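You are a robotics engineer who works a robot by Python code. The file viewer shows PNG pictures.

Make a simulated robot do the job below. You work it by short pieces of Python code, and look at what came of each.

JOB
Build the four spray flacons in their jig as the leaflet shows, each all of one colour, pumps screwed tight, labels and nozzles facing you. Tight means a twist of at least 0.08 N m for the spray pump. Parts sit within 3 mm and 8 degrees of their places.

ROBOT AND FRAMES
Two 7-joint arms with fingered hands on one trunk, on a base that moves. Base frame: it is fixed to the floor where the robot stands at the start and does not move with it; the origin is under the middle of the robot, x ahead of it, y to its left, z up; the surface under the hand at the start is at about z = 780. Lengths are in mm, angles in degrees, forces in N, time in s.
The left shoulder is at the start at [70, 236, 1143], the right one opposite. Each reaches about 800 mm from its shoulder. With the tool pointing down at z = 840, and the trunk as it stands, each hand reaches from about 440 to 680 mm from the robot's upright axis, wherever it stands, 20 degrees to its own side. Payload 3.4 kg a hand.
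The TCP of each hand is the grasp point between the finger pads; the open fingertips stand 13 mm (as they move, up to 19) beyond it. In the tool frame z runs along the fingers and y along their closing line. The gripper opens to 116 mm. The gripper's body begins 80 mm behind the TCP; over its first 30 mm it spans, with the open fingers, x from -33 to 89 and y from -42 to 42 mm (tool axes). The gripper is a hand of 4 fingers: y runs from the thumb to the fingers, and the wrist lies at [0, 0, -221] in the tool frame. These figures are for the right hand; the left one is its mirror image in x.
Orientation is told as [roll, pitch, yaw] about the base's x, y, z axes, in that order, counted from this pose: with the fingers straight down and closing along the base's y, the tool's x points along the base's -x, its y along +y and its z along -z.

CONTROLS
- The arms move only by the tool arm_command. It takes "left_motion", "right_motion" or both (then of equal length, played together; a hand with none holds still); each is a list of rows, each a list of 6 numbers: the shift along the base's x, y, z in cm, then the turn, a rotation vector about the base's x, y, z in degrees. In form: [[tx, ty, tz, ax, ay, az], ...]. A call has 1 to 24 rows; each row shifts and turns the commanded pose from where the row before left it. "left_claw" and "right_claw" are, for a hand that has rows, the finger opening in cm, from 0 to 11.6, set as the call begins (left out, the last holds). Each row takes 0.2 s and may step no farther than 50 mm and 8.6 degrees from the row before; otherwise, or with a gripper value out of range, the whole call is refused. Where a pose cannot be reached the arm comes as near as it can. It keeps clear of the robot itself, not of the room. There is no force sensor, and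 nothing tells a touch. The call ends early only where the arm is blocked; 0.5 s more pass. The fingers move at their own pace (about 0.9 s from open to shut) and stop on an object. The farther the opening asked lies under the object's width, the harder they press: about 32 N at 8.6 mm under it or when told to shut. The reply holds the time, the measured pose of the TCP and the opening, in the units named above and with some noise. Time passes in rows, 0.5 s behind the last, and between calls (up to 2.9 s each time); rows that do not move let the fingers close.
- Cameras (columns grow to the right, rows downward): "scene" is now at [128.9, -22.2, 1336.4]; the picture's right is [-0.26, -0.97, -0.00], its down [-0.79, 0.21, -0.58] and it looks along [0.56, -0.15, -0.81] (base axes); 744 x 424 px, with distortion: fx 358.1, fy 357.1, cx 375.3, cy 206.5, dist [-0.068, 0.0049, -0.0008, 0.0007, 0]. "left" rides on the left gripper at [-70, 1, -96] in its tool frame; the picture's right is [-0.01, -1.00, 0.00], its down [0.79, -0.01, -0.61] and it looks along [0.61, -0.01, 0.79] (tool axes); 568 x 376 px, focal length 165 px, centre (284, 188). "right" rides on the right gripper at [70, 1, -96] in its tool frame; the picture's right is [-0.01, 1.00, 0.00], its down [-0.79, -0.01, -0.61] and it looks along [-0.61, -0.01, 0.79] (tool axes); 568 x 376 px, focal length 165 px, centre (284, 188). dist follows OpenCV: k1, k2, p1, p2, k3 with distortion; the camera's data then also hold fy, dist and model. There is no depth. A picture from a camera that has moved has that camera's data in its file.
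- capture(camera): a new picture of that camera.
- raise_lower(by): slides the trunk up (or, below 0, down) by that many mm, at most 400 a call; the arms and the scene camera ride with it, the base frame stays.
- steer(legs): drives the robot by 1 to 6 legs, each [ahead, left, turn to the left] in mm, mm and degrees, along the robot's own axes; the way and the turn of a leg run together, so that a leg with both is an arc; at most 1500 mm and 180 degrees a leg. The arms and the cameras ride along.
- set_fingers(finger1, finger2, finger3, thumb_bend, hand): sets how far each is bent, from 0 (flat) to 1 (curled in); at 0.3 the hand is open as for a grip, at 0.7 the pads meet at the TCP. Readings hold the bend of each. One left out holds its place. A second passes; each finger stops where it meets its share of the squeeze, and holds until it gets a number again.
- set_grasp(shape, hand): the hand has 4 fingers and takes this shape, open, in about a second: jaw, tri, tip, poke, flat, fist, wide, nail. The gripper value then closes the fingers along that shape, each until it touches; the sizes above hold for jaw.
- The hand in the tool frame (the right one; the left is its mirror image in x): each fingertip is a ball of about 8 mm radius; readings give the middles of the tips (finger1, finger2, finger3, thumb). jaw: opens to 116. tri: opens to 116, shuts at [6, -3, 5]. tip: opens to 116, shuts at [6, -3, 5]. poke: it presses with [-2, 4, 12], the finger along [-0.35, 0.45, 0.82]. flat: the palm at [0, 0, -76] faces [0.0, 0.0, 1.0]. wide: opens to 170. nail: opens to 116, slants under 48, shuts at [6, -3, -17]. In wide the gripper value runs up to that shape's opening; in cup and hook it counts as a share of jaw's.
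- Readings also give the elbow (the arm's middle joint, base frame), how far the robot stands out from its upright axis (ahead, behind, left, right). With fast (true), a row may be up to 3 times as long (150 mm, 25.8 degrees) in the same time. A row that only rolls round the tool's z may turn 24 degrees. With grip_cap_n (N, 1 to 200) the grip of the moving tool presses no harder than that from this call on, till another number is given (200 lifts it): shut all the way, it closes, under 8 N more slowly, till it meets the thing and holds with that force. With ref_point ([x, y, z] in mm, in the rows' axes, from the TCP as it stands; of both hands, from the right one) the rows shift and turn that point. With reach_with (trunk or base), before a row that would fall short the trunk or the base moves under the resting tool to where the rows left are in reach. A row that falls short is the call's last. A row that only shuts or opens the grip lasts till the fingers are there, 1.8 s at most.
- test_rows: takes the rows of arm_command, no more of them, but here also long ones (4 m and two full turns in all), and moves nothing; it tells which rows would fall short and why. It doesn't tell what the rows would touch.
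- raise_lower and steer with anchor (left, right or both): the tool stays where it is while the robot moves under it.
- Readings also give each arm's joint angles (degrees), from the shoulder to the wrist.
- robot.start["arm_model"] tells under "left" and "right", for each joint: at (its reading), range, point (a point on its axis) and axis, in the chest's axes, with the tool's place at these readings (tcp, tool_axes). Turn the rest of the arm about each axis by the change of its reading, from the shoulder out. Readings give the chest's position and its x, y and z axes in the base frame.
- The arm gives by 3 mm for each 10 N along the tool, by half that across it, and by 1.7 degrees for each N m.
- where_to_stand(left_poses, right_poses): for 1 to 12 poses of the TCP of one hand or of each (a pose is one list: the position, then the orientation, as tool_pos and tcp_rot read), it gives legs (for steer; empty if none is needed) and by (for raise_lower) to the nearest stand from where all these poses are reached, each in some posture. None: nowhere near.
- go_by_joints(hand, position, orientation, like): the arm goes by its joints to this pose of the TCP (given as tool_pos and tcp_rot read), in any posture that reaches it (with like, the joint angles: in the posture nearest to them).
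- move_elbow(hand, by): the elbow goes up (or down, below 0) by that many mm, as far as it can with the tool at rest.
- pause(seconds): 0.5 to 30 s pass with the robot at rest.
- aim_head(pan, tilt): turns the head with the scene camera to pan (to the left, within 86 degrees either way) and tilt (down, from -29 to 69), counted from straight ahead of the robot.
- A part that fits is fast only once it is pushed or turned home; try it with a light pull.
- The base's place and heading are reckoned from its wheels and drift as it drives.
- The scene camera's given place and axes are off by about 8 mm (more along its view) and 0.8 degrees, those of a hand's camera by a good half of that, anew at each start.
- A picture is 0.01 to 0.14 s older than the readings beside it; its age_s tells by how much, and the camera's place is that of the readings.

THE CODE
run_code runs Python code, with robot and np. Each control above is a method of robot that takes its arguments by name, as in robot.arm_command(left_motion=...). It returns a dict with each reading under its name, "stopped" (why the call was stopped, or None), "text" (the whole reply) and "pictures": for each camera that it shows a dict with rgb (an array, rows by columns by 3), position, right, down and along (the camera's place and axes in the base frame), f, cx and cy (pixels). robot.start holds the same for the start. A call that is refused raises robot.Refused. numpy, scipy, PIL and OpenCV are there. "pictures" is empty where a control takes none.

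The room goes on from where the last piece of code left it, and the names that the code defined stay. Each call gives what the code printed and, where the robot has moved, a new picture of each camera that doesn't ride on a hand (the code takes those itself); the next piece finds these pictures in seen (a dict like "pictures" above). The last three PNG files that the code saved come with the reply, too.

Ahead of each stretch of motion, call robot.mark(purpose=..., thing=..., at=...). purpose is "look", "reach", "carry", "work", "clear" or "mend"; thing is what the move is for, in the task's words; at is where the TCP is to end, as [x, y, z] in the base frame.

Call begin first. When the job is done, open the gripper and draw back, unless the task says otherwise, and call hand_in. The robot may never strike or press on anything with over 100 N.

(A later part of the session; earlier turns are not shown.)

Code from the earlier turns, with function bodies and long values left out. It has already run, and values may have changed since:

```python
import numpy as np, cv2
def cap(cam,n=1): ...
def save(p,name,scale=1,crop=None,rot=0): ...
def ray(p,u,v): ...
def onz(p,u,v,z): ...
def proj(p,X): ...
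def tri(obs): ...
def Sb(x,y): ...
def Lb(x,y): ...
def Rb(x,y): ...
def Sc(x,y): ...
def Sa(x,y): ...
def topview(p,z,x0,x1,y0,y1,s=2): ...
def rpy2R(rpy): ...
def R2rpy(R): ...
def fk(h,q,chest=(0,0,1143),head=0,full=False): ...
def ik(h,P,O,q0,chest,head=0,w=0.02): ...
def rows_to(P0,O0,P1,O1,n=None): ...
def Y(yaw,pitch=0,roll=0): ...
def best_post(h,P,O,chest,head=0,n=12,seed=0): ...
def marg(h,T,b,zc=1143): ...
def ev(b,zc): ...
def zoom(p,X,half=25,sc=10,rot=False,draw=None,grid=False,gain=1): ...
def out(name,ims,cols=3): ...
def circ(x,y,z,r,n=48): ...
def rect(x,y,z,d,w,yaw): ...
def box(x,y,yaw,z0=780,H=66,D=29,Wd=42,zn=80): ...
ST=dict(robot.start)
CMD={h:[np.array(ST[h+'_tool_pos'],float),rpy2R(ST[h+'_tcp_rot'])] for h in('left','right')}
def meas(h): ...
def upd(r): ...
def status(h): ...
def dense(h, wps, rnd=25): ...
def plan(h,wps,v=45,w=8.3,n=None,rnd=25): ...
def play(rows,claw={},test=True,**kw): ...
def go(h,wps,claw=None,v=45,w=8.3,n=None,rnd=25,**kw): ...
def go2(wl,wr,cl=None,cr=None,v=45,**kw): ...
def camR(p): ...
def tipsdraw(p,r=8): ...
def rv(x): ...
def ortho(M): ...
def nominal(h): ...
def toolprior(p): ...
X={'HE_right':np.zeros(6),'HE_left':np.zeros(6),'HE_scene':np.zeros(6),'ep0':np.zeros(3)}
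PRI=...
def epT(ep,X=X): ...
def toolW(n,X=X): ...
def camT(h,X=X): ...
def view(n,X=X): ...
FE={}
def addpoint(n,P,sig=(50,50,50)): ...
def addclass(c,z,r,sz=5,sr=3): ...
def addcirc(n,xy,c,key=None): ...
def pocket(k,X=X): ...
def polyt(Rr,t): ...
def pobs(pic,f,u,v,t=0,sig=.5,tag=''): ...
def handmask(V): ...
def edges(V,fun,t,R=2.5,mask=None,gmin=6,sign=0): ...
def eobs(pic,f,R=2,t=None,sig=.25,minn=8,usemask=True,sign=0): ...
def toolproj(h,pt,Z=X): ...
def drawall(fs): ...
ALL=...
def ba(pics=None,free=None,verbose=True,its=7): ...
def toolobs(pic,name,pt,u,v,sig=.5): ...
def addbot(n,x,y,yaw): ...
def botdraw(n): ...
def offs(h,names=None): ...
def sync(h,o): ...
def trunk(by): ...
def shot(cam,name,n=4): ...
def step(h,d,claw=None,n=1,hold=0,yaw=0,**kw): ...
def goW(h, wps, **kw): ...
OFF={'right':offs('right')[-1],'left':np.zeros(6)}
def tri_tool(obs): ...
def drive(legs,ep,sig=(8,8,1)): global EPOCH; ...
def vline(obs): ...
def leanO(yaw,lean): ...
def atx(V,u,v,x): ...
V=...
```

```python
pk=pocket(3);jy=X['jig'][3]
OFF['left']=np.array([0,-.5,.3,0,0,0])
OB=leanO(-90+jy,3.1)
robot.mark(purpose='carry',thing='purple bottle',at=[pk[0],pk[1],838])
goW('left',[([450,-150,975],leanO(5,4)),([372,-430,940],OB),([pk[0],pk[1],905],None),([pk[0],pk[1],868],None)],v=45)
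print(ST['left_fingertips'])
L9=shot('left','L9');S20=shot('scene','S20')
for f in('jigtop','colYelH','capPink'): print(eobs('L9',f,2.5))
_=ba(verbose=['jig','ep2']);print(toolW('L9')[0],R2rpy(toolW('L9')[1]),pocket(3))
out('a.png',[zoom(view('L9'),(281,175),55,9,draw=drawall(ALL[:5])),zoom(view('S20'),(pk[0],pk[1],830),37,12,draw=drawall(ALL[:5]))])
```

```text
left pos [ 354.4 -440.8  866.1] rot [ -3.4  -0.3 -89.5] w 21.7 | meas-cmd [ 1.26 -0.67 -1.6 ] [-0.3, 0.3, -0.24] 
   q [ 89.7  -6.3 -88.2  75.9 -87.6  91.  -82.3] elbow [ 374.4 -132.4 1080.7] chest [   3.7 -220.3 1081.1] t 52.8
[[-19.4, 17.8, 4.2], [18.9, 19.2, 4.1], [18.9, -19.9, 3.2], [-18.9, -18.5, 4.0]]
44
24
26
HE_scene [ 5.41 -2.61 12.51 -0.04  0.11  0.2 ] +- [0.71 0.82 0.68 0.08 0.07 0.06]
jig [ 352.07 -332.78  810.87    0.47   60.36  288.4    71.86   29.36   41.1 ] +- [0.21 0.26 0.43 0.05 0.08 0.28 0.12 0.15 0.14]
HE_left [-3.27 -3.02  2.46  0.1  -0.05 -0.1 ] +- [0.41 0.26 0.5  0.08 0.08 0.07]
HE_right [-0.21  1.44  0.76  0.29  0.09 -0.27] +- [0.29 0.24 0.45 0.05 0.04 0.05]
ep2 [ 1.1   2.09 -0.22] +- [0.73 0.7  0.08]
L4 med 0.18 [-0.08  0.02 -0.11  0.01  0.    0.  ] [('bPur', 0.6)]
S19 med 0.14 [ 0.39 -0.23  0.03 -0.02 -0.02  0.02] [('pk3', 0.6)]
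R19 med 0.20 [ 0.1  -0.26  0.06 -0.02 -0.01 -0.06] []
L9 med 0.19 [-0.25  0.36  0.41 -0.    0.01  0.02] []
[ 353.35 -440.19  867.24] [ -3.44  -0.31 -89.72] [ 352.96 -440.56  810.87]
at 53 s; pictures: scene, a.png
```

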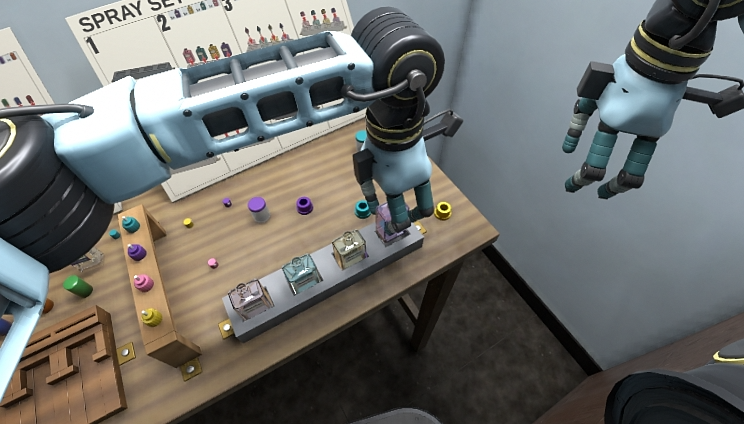

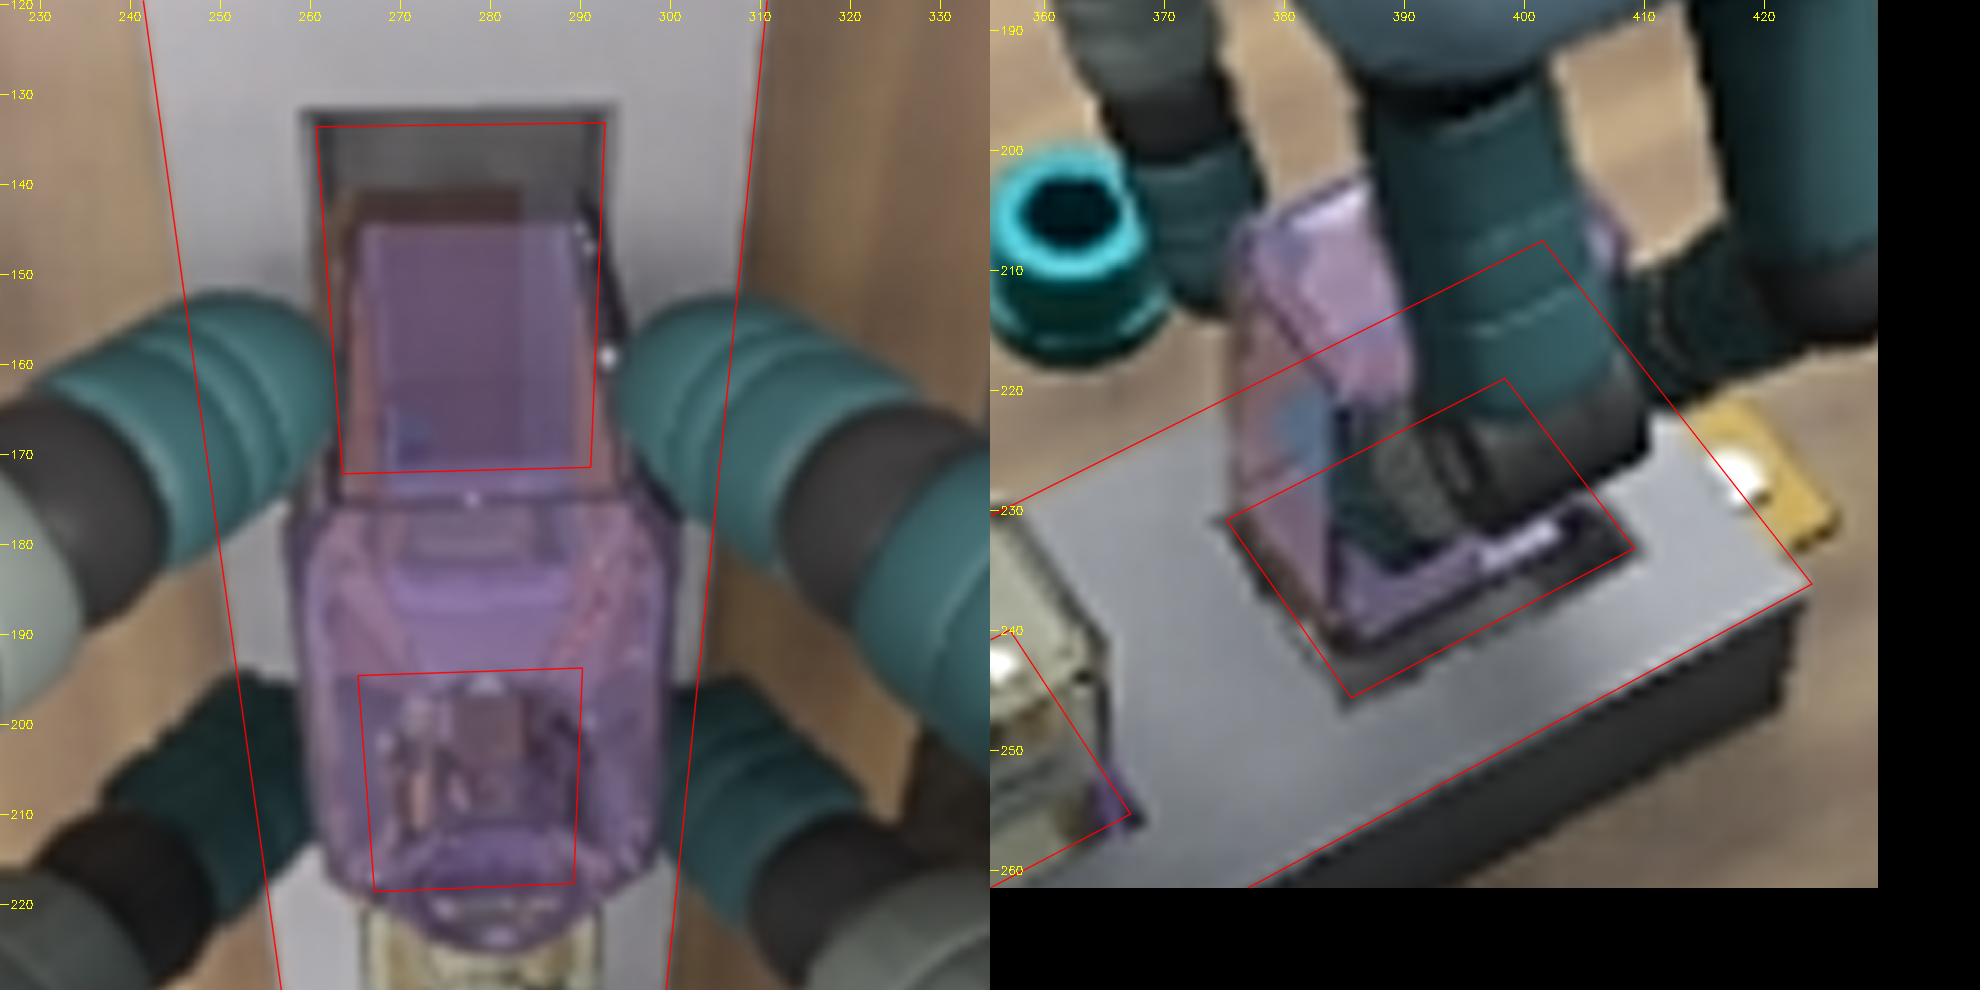

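```python
P=CMD['left'][0]
go('left',[(P+[-.2,-1.5,-5],None),(P+[-.2,-1.5,-34],None)],v=9,rnd=0)
L10=shot('left','L10');S21=shot('scene','S21')
for f in('jigtop','colYelH','capPink'): print(eobs('L10',f,2.5))
_=ba(verbose=['jig','ep2']);print(toolW('L10')[0],R2rpy(toolW('L10')[1]),pocket(3))
out('a.png',[zoom(view('L10'),(281,175),55,9,draw=drawall(ALL[:5])),zoom(view('S21'),(pk[0],pk[1],830),37,12,draw=box(pk[0],pk[1],.4,787.3,58.5,27,38,75))])
```

```text
left pos [ 354.4 -443.2  836. ] rot [ -3.4  -0.3 -89.5] w 21.6 | meas-cmd [ 1.46 -1.57  2.3 ] [-0.3, 0.3, -0.24] 
   q [ 87.   -6.9 -90.8  74.8 -89.6  88.  -82.9] elbow [ 371.6 -134.2 1069.3] chest [   2.5 -219.6 1080.6] t 54.1
45
15
30
HE_scene [ 5.59 -2.45 12.48 -0.02  0.11  0.21] +- [0.7  0.81 0.68 0.08 0.07 0.06]
jig [ 352.07 -332.81  810.9     0.47   60.35  288.39   71.85   29.36   41.1 ] +- [0.21 0.26 0.42 0.05 0.08 0.28 0.12 0.15 0.14]
HE_left [-3.36 -2.97  2.43  0.13 -0.03 -0.1 ] +- [0.37 0.26 0.47 0.07 0.06 0.07]
HE_right [-0.19  1.45  0.72  0.29  0.09 -0.27] +- [0.29 0.24 0.45 0.05 0.04 0.05]
ep2 [ 1.18  2.13 -0.21] +- [0.66 0.64 0.07]
S19 med 0.14 [ 0.35 -0.26 -0.02 -0.01 -0.02  0.01] [('pk3', 0.6)]
R19 med 0.20 [ 0.06 -0.28  0.02 -0.02 -0.   -0.06] []
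L9 med 0.17 [-0.43  0.35  0.21  0.01  0.01  0.  ] []
L10 med 0.17 [0.23 0.04 0.26 0.01 0.02 0.03] [('capPink', 0.7)]
[ 353.44 -442.36  837.08] [ -3.34  -0.29 -89.69] [ 352.95 -440.58  810.9 ]
at 54 s; pictures: scene, a.png
```

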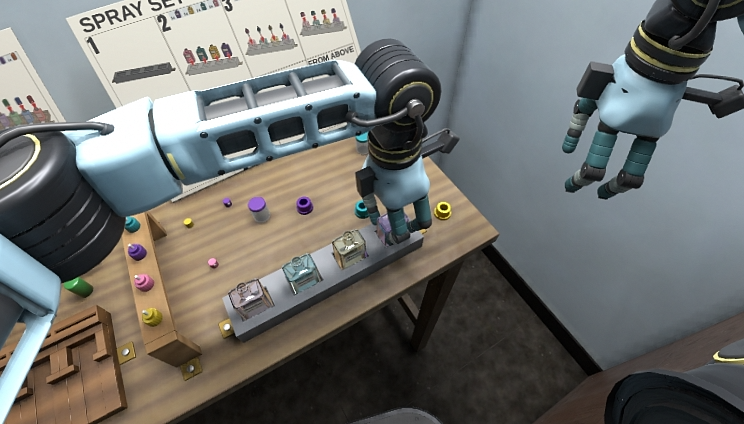

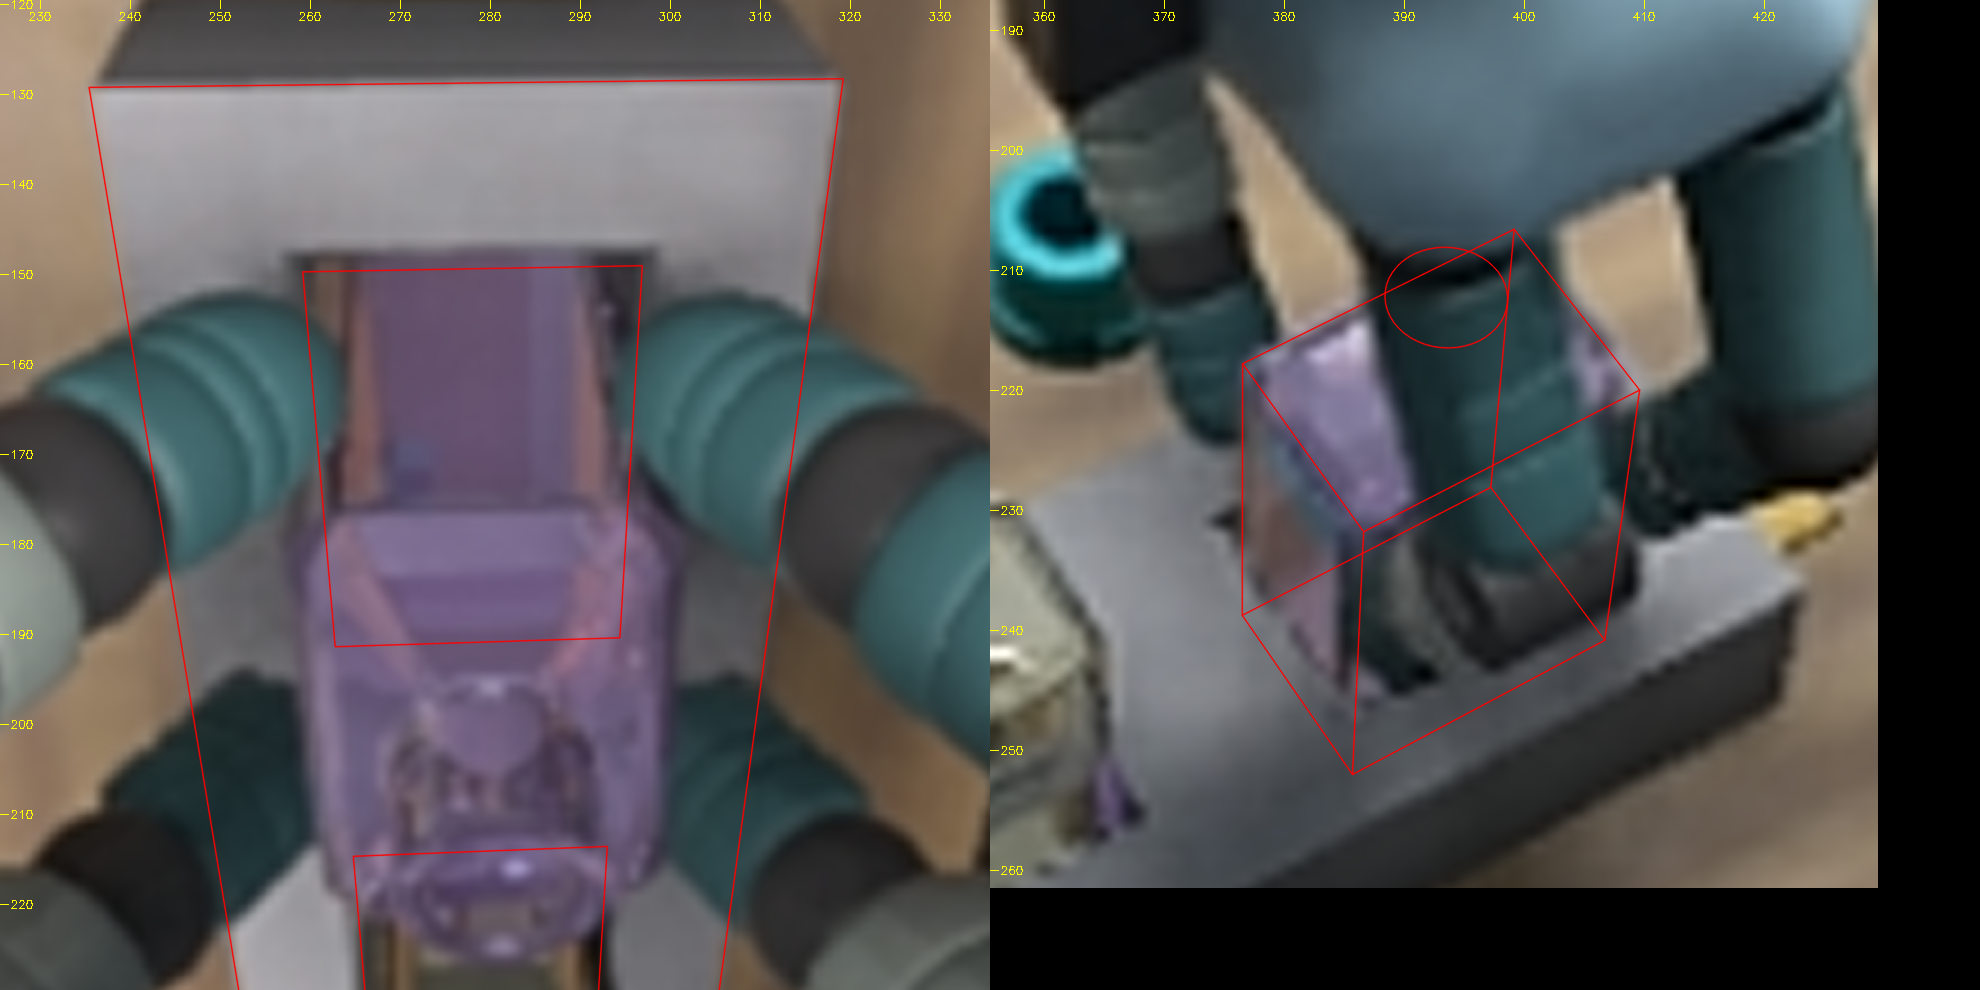

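```python
robot.mark(purpose='clear',thing='purple bottle',at=[360,-400,925])
step('left',[0,0.5,3],claw=44,n=1,hold=0)
goW('left',[([353,-441,895],None),([375,-330,935],Y(-40))],v=45,claw=44)
L11=shot('left','L11');S22=shot('scene','S22')
save(L11,'a.png',2.5)
out('b.png',[zoom(view('R2'),(495,225),65,8),zoom(view('R2'),(295,260),45,11)])
```

```text
left pos [ 354.6 -442.   836.9] rot [ -3.4  -0.2 -89.5] w 30.1 | meas-cmd [ 1.66 -0.87  0.2 ] [-0.2, 0.3, -0.23] 
   q [ 87.   -6.5 -90.8  75.5 -89.6  88.  -82.7] elbow [ 372.9 -131.  1068.7] chest [   3.3 -219.2 1080.2] t 54.8
   tips [[-19.5, 22.4, 3.8], [19.1, 23.7, 4.1], [19.1, -24.0, 4.6], [-19.6, -23.2, 3.8]] bend [0.61, 0.6, 0.59, 0.6]
left pos [ 376.3 -331.6  935.2] rot [  0.   -0.1 -40.2] w 44.8 | meas-cmd [ 1.28 -1.33  0.5 ] [-0.06, -0.08, -0.41] 
   q [ 96.9  16.3 -83.5 101.2 -82.   96.8 -29.5] elbow [ 401.2  -26.1 1114.8] chest [   4.2 -218.4 1081.6] t 57.3
at 57 s; pictures: scene, a.png
```

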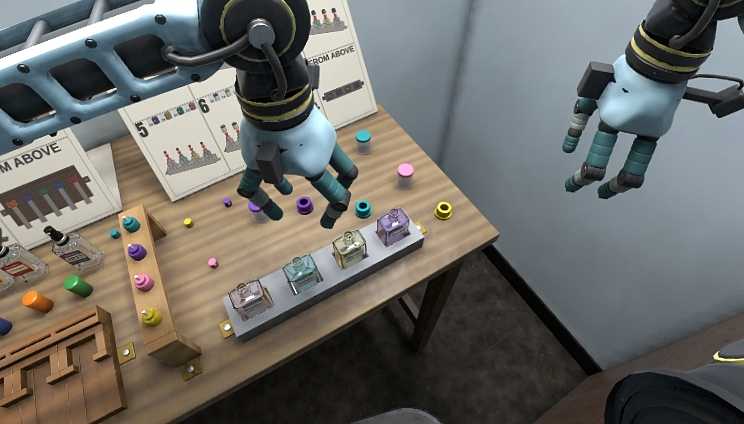

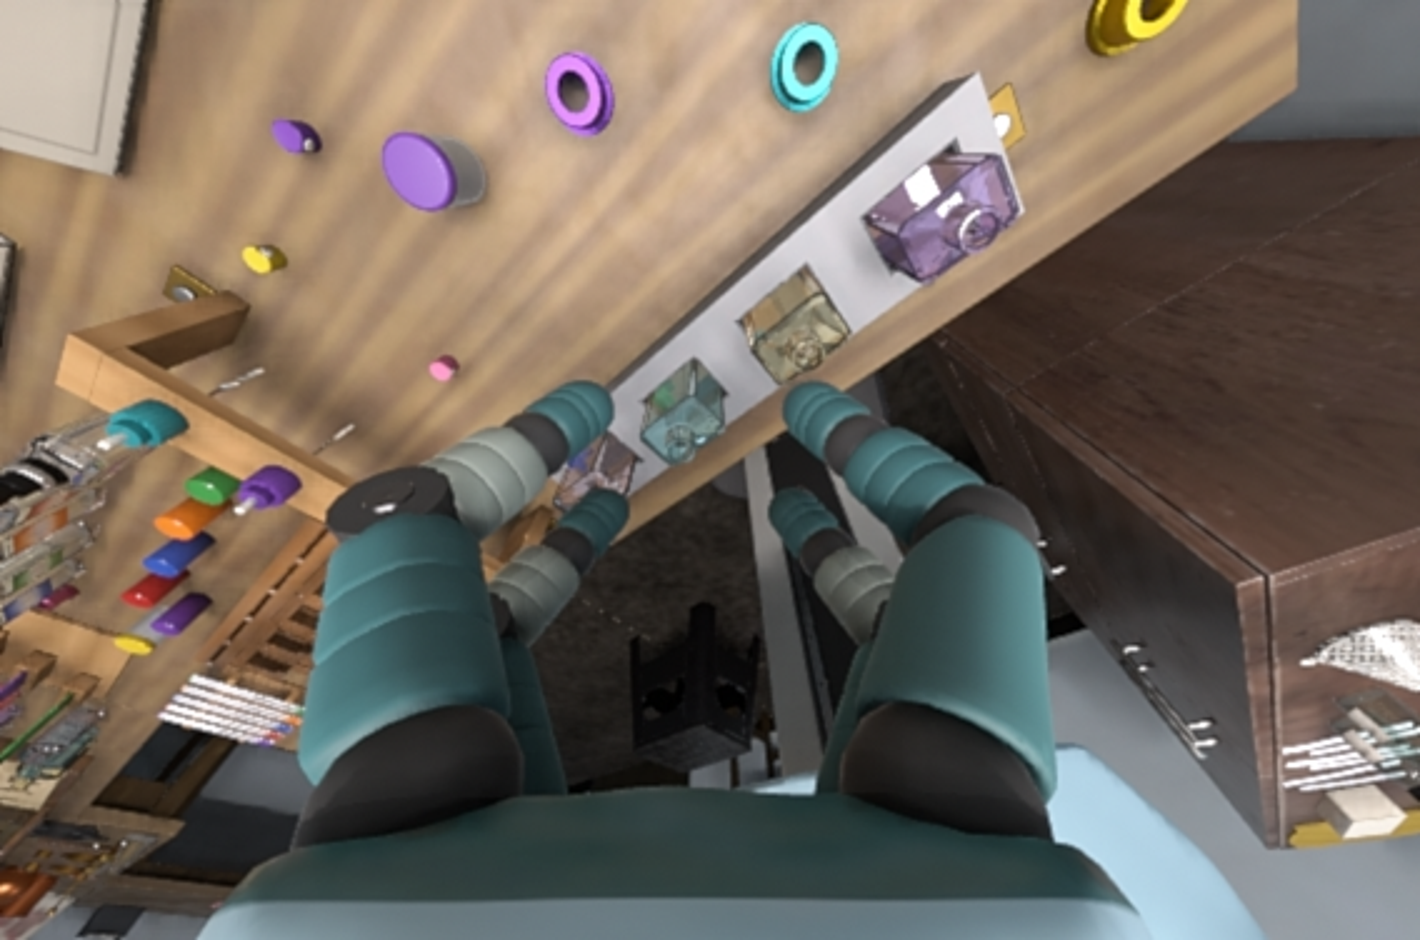

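```python
for f in('jigtop','capPur','colPurH','colTealH','actPink','actYel','actPur'): print(eobs('L11',f,1.5),end=' ')
X['cPump']=np.array([853,867,871,880.4,9.3,6.3,1.7]);PRI['cPump']=(X['cPump'].copy(),[5,5,5,5,2,2,.5])
def addpump(n,x,y):
    X[n]=np.array([x,y],float);PRI[n]=(X[n].copy(),[20,20])
    for sfx,iz,ir in(('B',0,4),('S',1,4),('U',2,5),('M',3,6)):
        FE[n+sfx]=([n,'cPump'],lambda X,t,n=n,iz=iz,ir=ir:np.stack([X[n][0]+X['cPump'][ir]*np.cos(t),X[n][1]+X['cPump'][ir]*np.sin(t),np.full(len(t),X['cPump'][iz])],1))
    FE[n+'M.c']=([n,'cPump'],lambda X,t,n=n:np.tile([X[n][0],X[n][1],X['cPump'][3]],(len(t),1)))
V=view('S0')
for n,(x,y) in dict(pYel=(211,510),pPink=(172,397),pPur=(137,296),pTeal=(104,202)).items():
    P=onz(V,*Sb(x,y)[1:],880.4);addpump(n,P[0],P[1]);print(n,P)
def pumpdraw(n): return drawall([n+s for s in 'BSUM'])
out('a.png',[zoom(view('R2'),(520,245),40,9,draw=pumpdraw('pYel')),zoom(view('R1'),(440,162),22,16,draw=pumpdraw('pYel')),zoom(view('R1'),(293,213),22,16,draw=pumpdraw('pTeal')),zoom(view('L11'),(58,170),22,16,draw=pumpdraw('pTeal'))],2)
def tubeline(n): return [np.array([[*X[n],850],[*X[n],790]])]
out('b.png',[zoom(view(p),(*X[n],810),30,6,draw=tubeline(n),gain=1.2) for n,ps in(('pYel',('R1','R2','R17','R18')),('pPink',('R1','R15','R17','R16')),('pPur',('R1','L11','R17','R0')),('pTeal',('R1','R2','L11','R17'))) for p in ps],4)
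```

```text
45 30 32 32 32 32 32 pYel [ 369.45 -117.53  880.4 ]
pPink [ 419.52 -117.32  880.4 ]
pPur [ 469.13 -117.05  880.4 ]
pTeal [ 520.23 -116.61  880.4 ]
at 57 s; pictures: a.png, b.png
```

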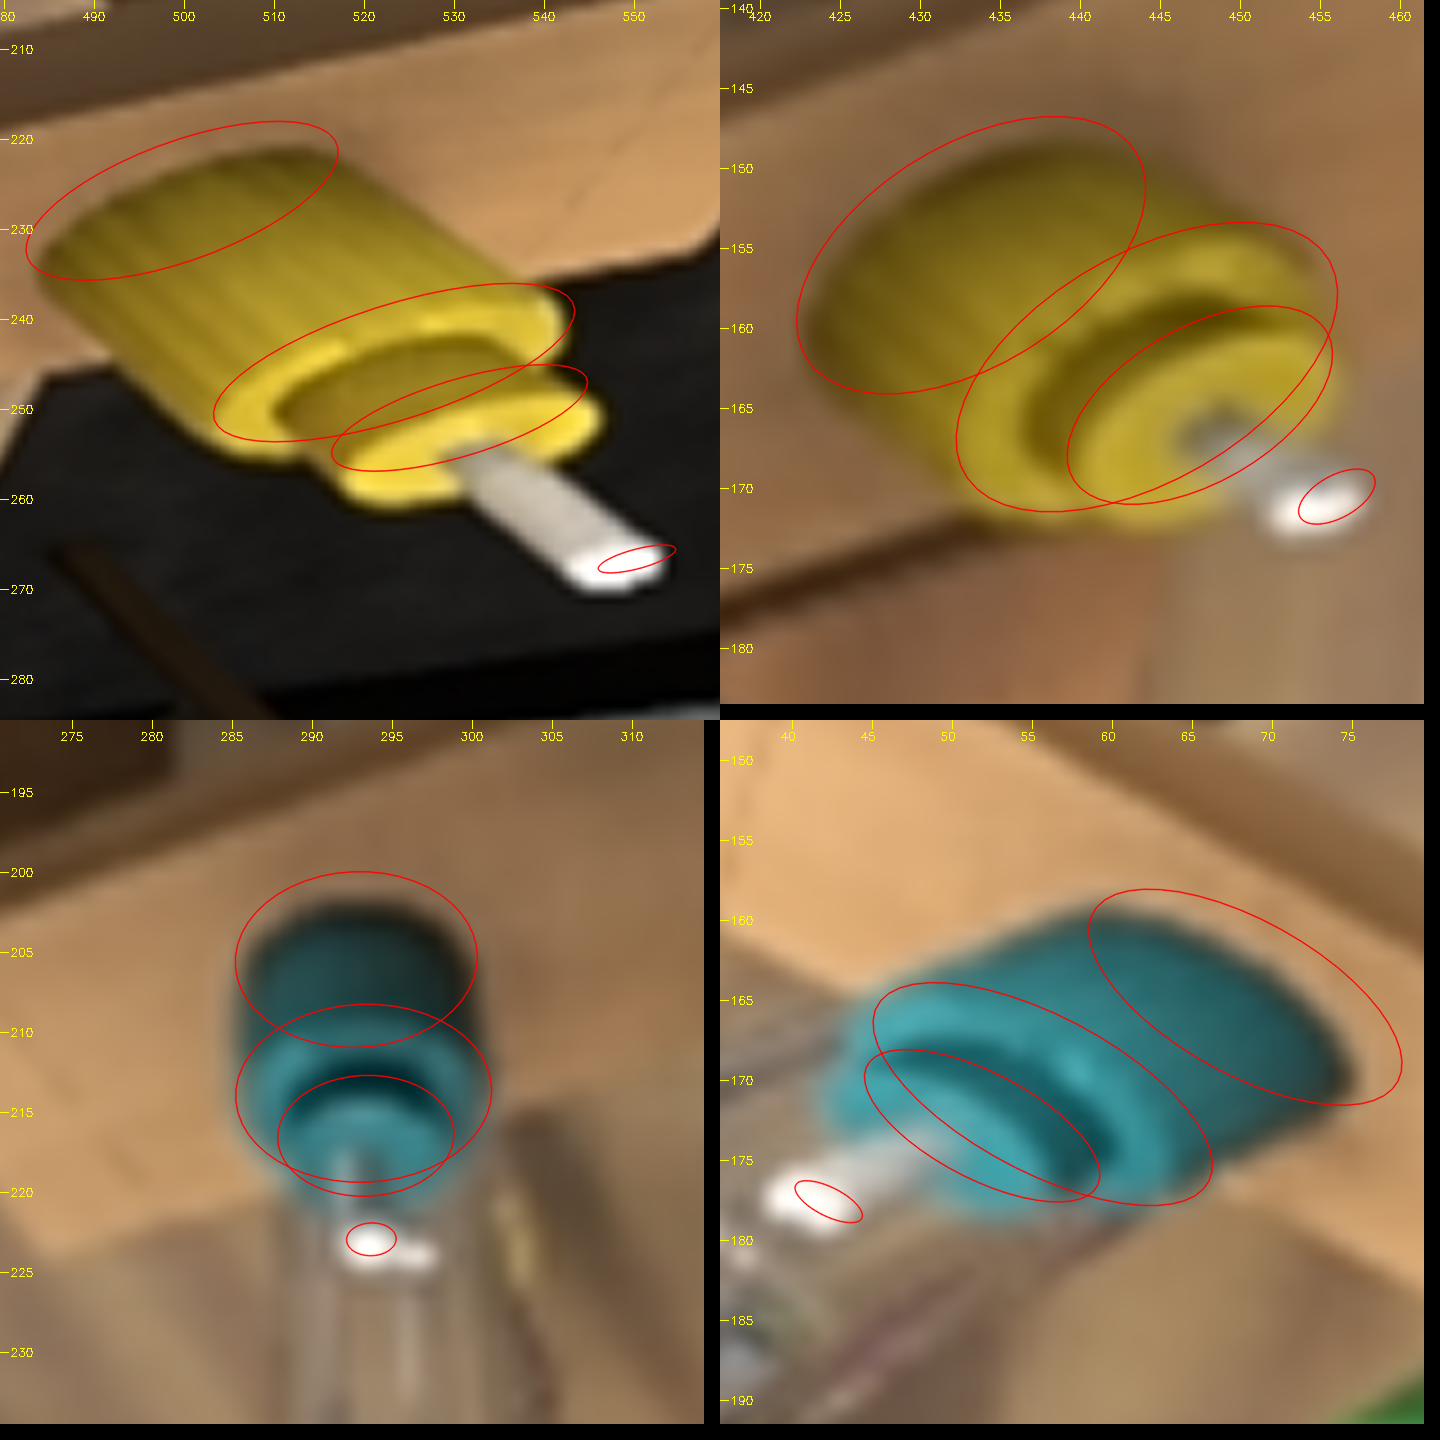

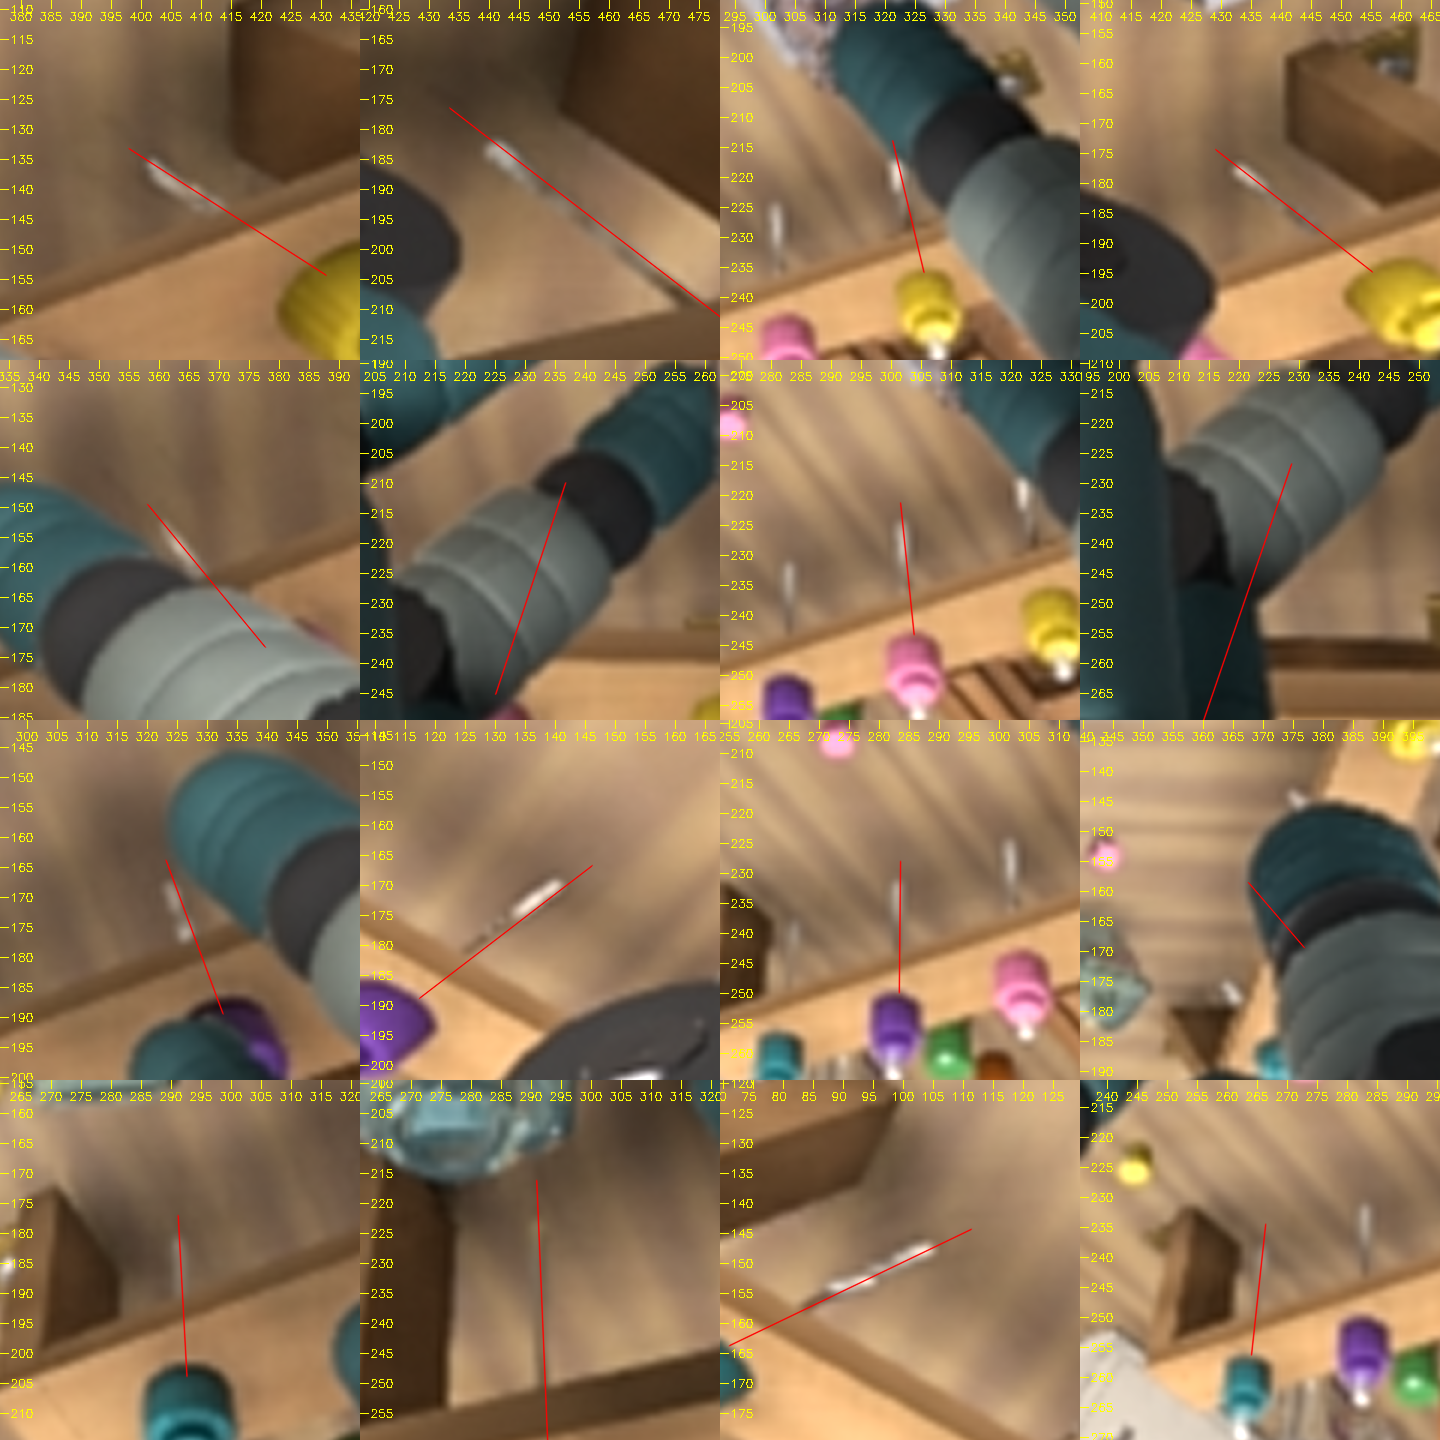

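```python
def camang(pic,xy):
    d=view(pic)['position'][:2]-np.array(xy[:2]);return np.arctan2(d[1],d[0])
def arc(a,w,n=20): return a+np.radians(np.linspace(-w,w,n))
X['cPump'][:]=[854.5,867.8,872.3,880.4,9,6.3,1.8]
for pic,n,u,v in[('R2','pYel',548,268),('R1','pYel',454.6,171.1),('R1','pTeal',293.5,223.3),('L11','pTeal',41.4,177.5)]: pobs(pic,n+'M.c',u,v,0,.4)
for n,(x,y) in dict(pYel=(211,510),pPink=(172,397),pPur=(137,296),pTeal=(104,202)).items(): pobs('S0',n+'M.c',*Sb(x,y)[1:],0,.6)
for n,(x,y) in dict(pYel=(152,739),pPink=(181,577),pPur=(220,370),pTeal=(266,97)).items(): pobs('L0',n+'M.c',*Lb(x,y)[1:],0,.5)
for it in range(2):
    for pic,n in[('R2','pYel'),('R1','pYel'),('R1','pTeal'),('L11','pTeal'),('L11','pPur'),('R17','pPur'),('R17','pPink'),('R17','pYel'),('R18','pYel'),('S18','pYel'),('S18','pPink'),('S18','pPur'),('S18','pTeal'),('S22','pYel'),('S22','pPink'),('S22','pPur'),('S22','pTeal')]:
        a=camang(pic,X[n]);eobs(pic,n+'B',1.8,t=arc(a,80),usemask=False)
        if pic in('R2','R1','L11'): eobs(pic,n+'U',1.5,t=arc(a,100),usemask=False)
        if pic=='R2': eobs(pic,n+'S',1.8,t=arc(a,100),usemask=False)
    _=ba(verbose=['cPump','pYel','pPink','pPur','pTeal','ep2'] if it else False)
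print('tube end',tri([(view('R1'),401.3,135.7),(view('R2'),440,182.7),(view('R18'),432.3,177.3)]),tri([(view('R1'),323.6,167.5),(view('L11'),140.5,169.5)]))
out('a.png',[zoom(view('R2'),(520,245),40,9,draw=pumpdraw('pYel')),zoom(view('R1'),(440,162),22,16,draw=pumpdraw('pYel')),zoom(view('R1'),(293,213),22,16,draw=pumpdraw('pTeal')),zoom(view('L11'),(58,170),22,16,draw=pumpdraw('pTeal'))],2)
out('b.png',[zoom(view(p),(*pocket(k)[:2],861.5),16,11,draw=[circ(*pocket(k)[:2],861.5,7)]) for k in range(4) for p in('L11','S22','R17','S18')],4)
```

```text
HE_scene [ 5.12 -3.1  12.61 -0.08  0.14  0.21] +- [0.62 0.74 0.64 0.07 0.06 0.06]
HE_left [-3.22 -2.97  2.52  0.14 -0.04 -0.09] +- [0.34 0.24 0.45 0.06 0.06 0.06]
HE_right [-0.2   1.42  0.79  0.27  0.09 -0.26] +- [0.28 0.23 0.43 0.05 0.04 0.05]
ep2 [ 1.12  2.02 -0.21] +- [0.55 0.56 0.06]
pYel [ 370.56 -117.6 ] +- [0.22 0.27]
cPump [855.   868.   872.67 880.39   9.1    6.09   1.7 ] +- [0.44 0.44 0.44 0.45 0.07 0.08 0.5 ]
pTeal [ 520.49 -116.31] +- [0.24 0.29]
pPink [ 420.5  -117.23] +- [0.25 0.29]
pPur [ 470.54 -116.69] +- [0.24 0.28]
L9 med 0.16 [-0.33  0.4   0.27  0.02  0.01 -0.  ] []
L10 med 0.17 [0.33 0.07 0.32 0.02 0.02 0.02] [('capPink', 0.8)]
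L11 med 0.17 [-0.25 -0.14 -0.16 -0.02 -0.    0.01] [('capPur', 0.7)]
S22 med 0.07 [ 0.3   0.02  0.04  0.01 -0.03 -0.02] []
tube end (array([ 371.67, -119.81,  801.84]), [np.float64(0.13438212123647705), np.float64(0.2801661337884628), np.float64(0.1491360756990513)]) (array([ 470.27, -118.8 ,  801.85]), [np.float64(0.05233978543579214), np.float64(0.05233978543561157)])
at 57 s; pictures: a.png, b.png
```

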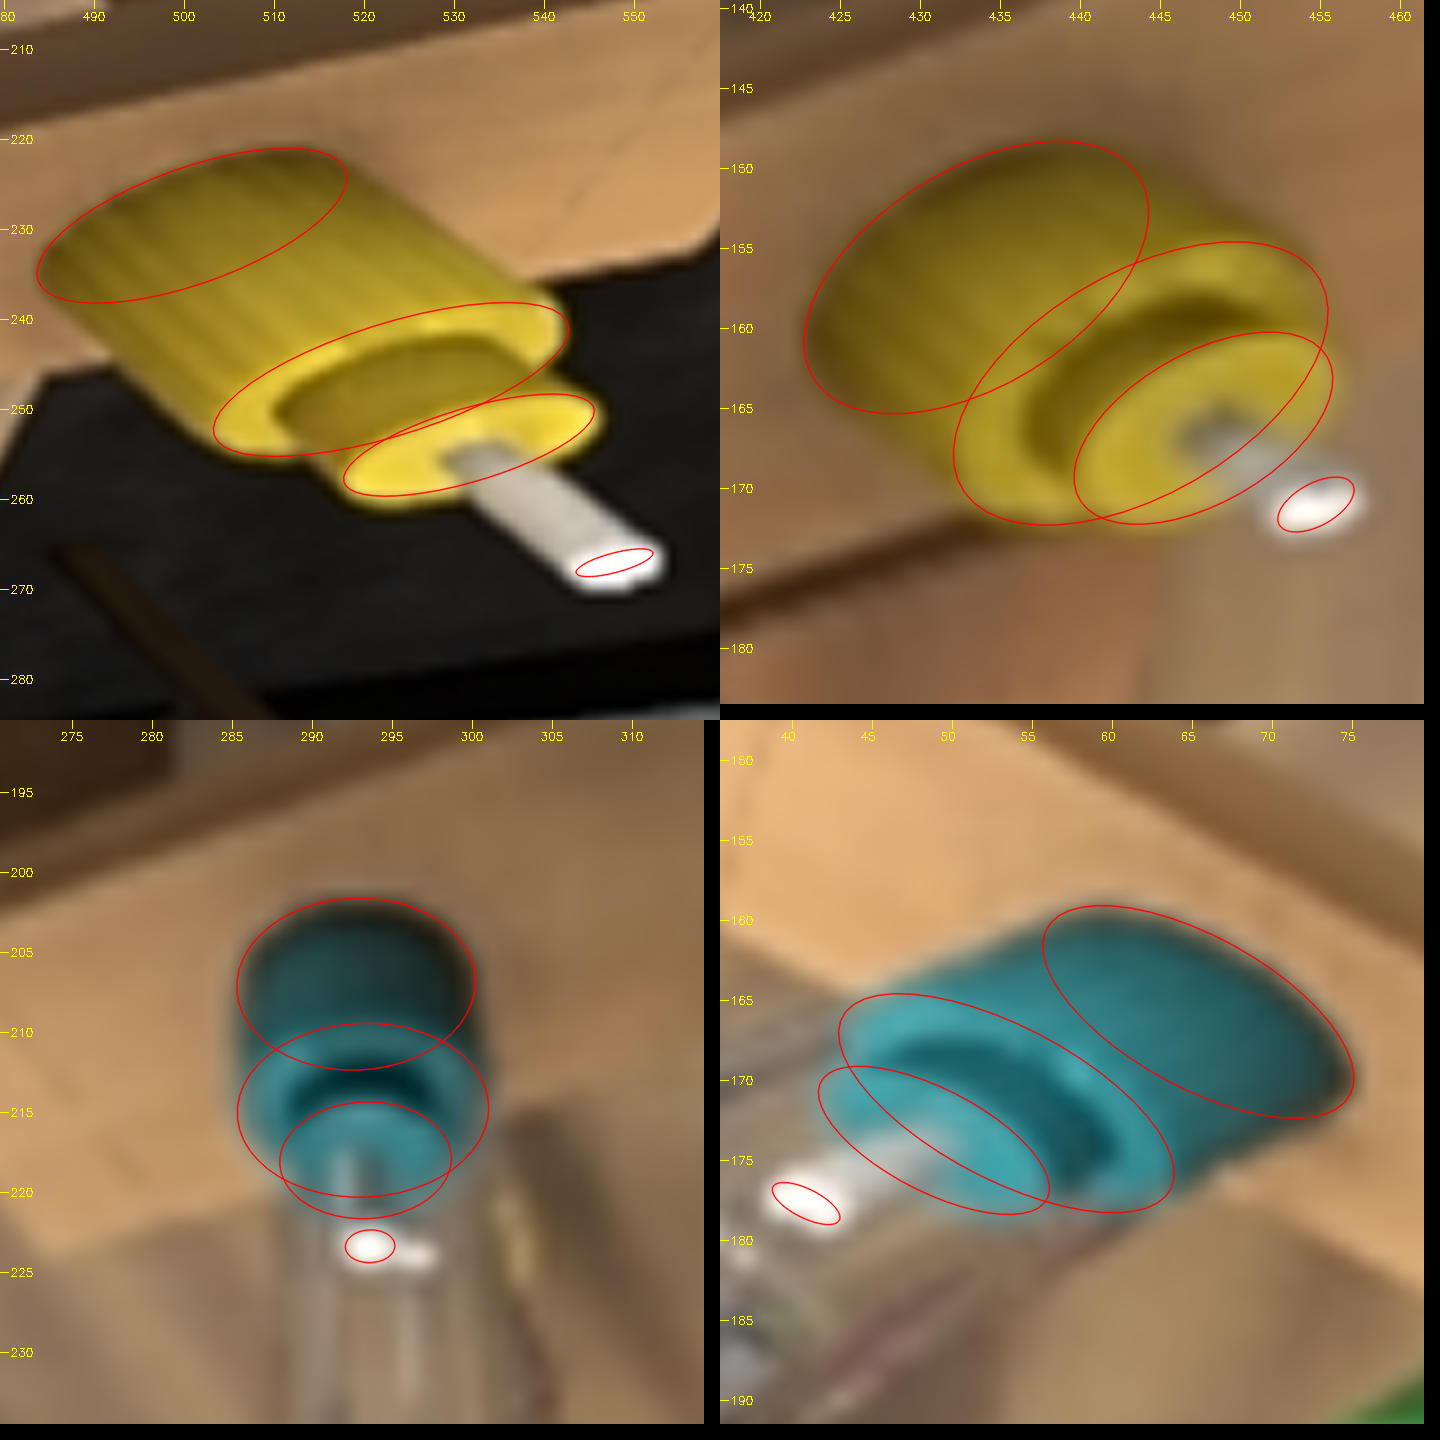

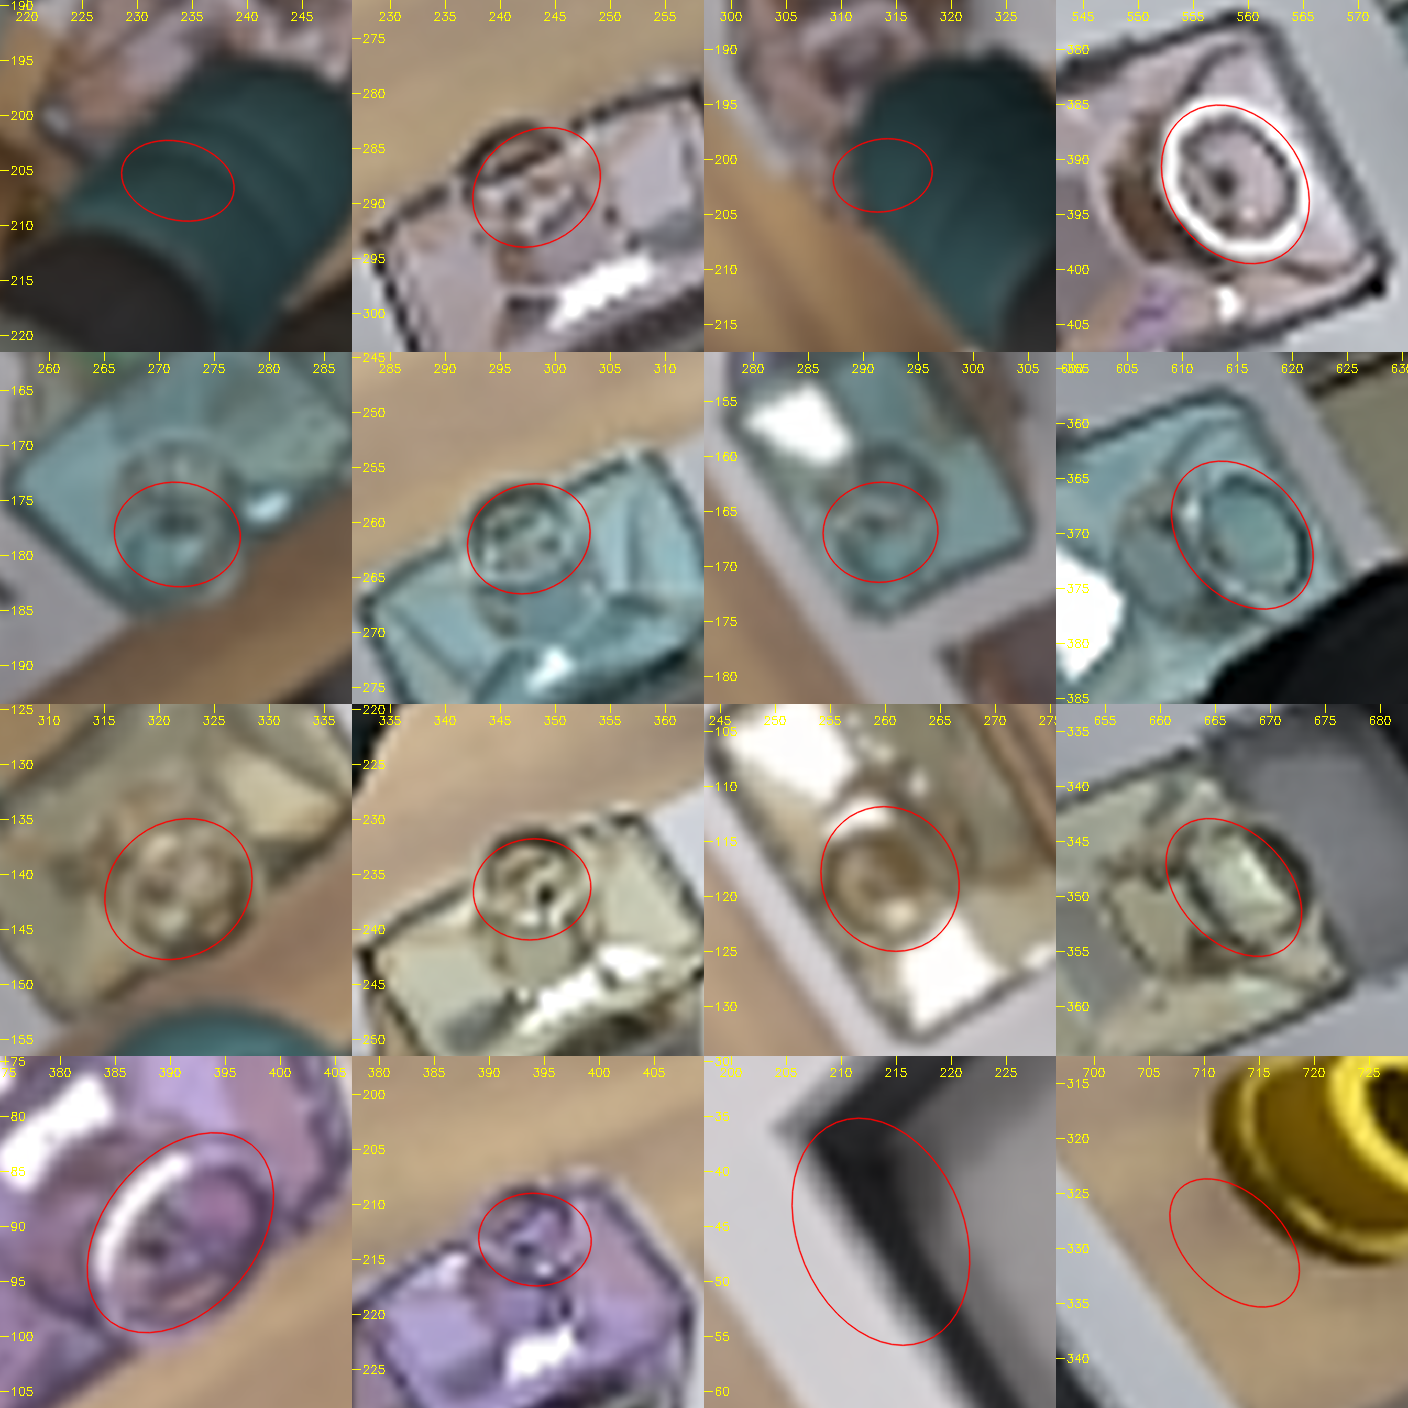

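```python
robot.mark(purpose='reach',thing='pink spray pump',at=[420,-117,868])
r=robot.set_grasp(shape='tri',hand='left');upd(r);print(r['text'])
L12=shot('left','L12');save(L12,'a.png',2.5)
```

```text
clock: 58.2
left_tool_pos: [376.5, -332.0, 935.4]
left_tcp_rot: [0.0, -0.1, -40.2]
left_width: 115.5
left_shape: tri
left_bend: [0.31, 0.31, 0.31, 0.3]
left_fingertips: [[-19.4, 63.8, 5.0], [19.4, 64.5, 4.5], [19.4, -64.8, 5.0], [-18.8, -66.4, 5.1]]
left_joint angles: [96.9, 16.2, -83.5, 101.0, -82.0, 96.8, -29.6]
left_elbow: [401.2, -26.1, 1114.8]
right_tool_pos: [240.8, -633.9, 958.8]
right_tcp_rot: [-0.2, 0.2, 45.2]
right_width: 47.3
right_shape: jaw
right_bend: [0.54, 0.54, 0.54, 0.53]
right_fingertips: [[18.9, 30.6, 3.7], [-19.2, 30.5, 3.7], [-18.6, -31.3, 4.7], [18.9, -30.8, 3.6]]
right_joint angles: [10.8, 93.9, 8.5, 128.7, -75.1, 102.5, 70.1]
right_elbow: [-36.9, -734.3, 1105.6]
trunk travel left (down, up): [-589.0, 351.0]
robot x, y, heading: [0.6, -218.7, -14.7]
stands out: [483.0, 263.0, 338.0, 577.0]
chest position: [4.2, -218.4, 1081.6]
chest axes: [[0.9662, -0.2579, -0.0022], [0.2579, 0.9662, 0.0013], [0.0018, -0.0019, 1.0]]
head pan, tilt: [-14.9, 54.4]
at 58 s; pictures: scene, a.png
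```

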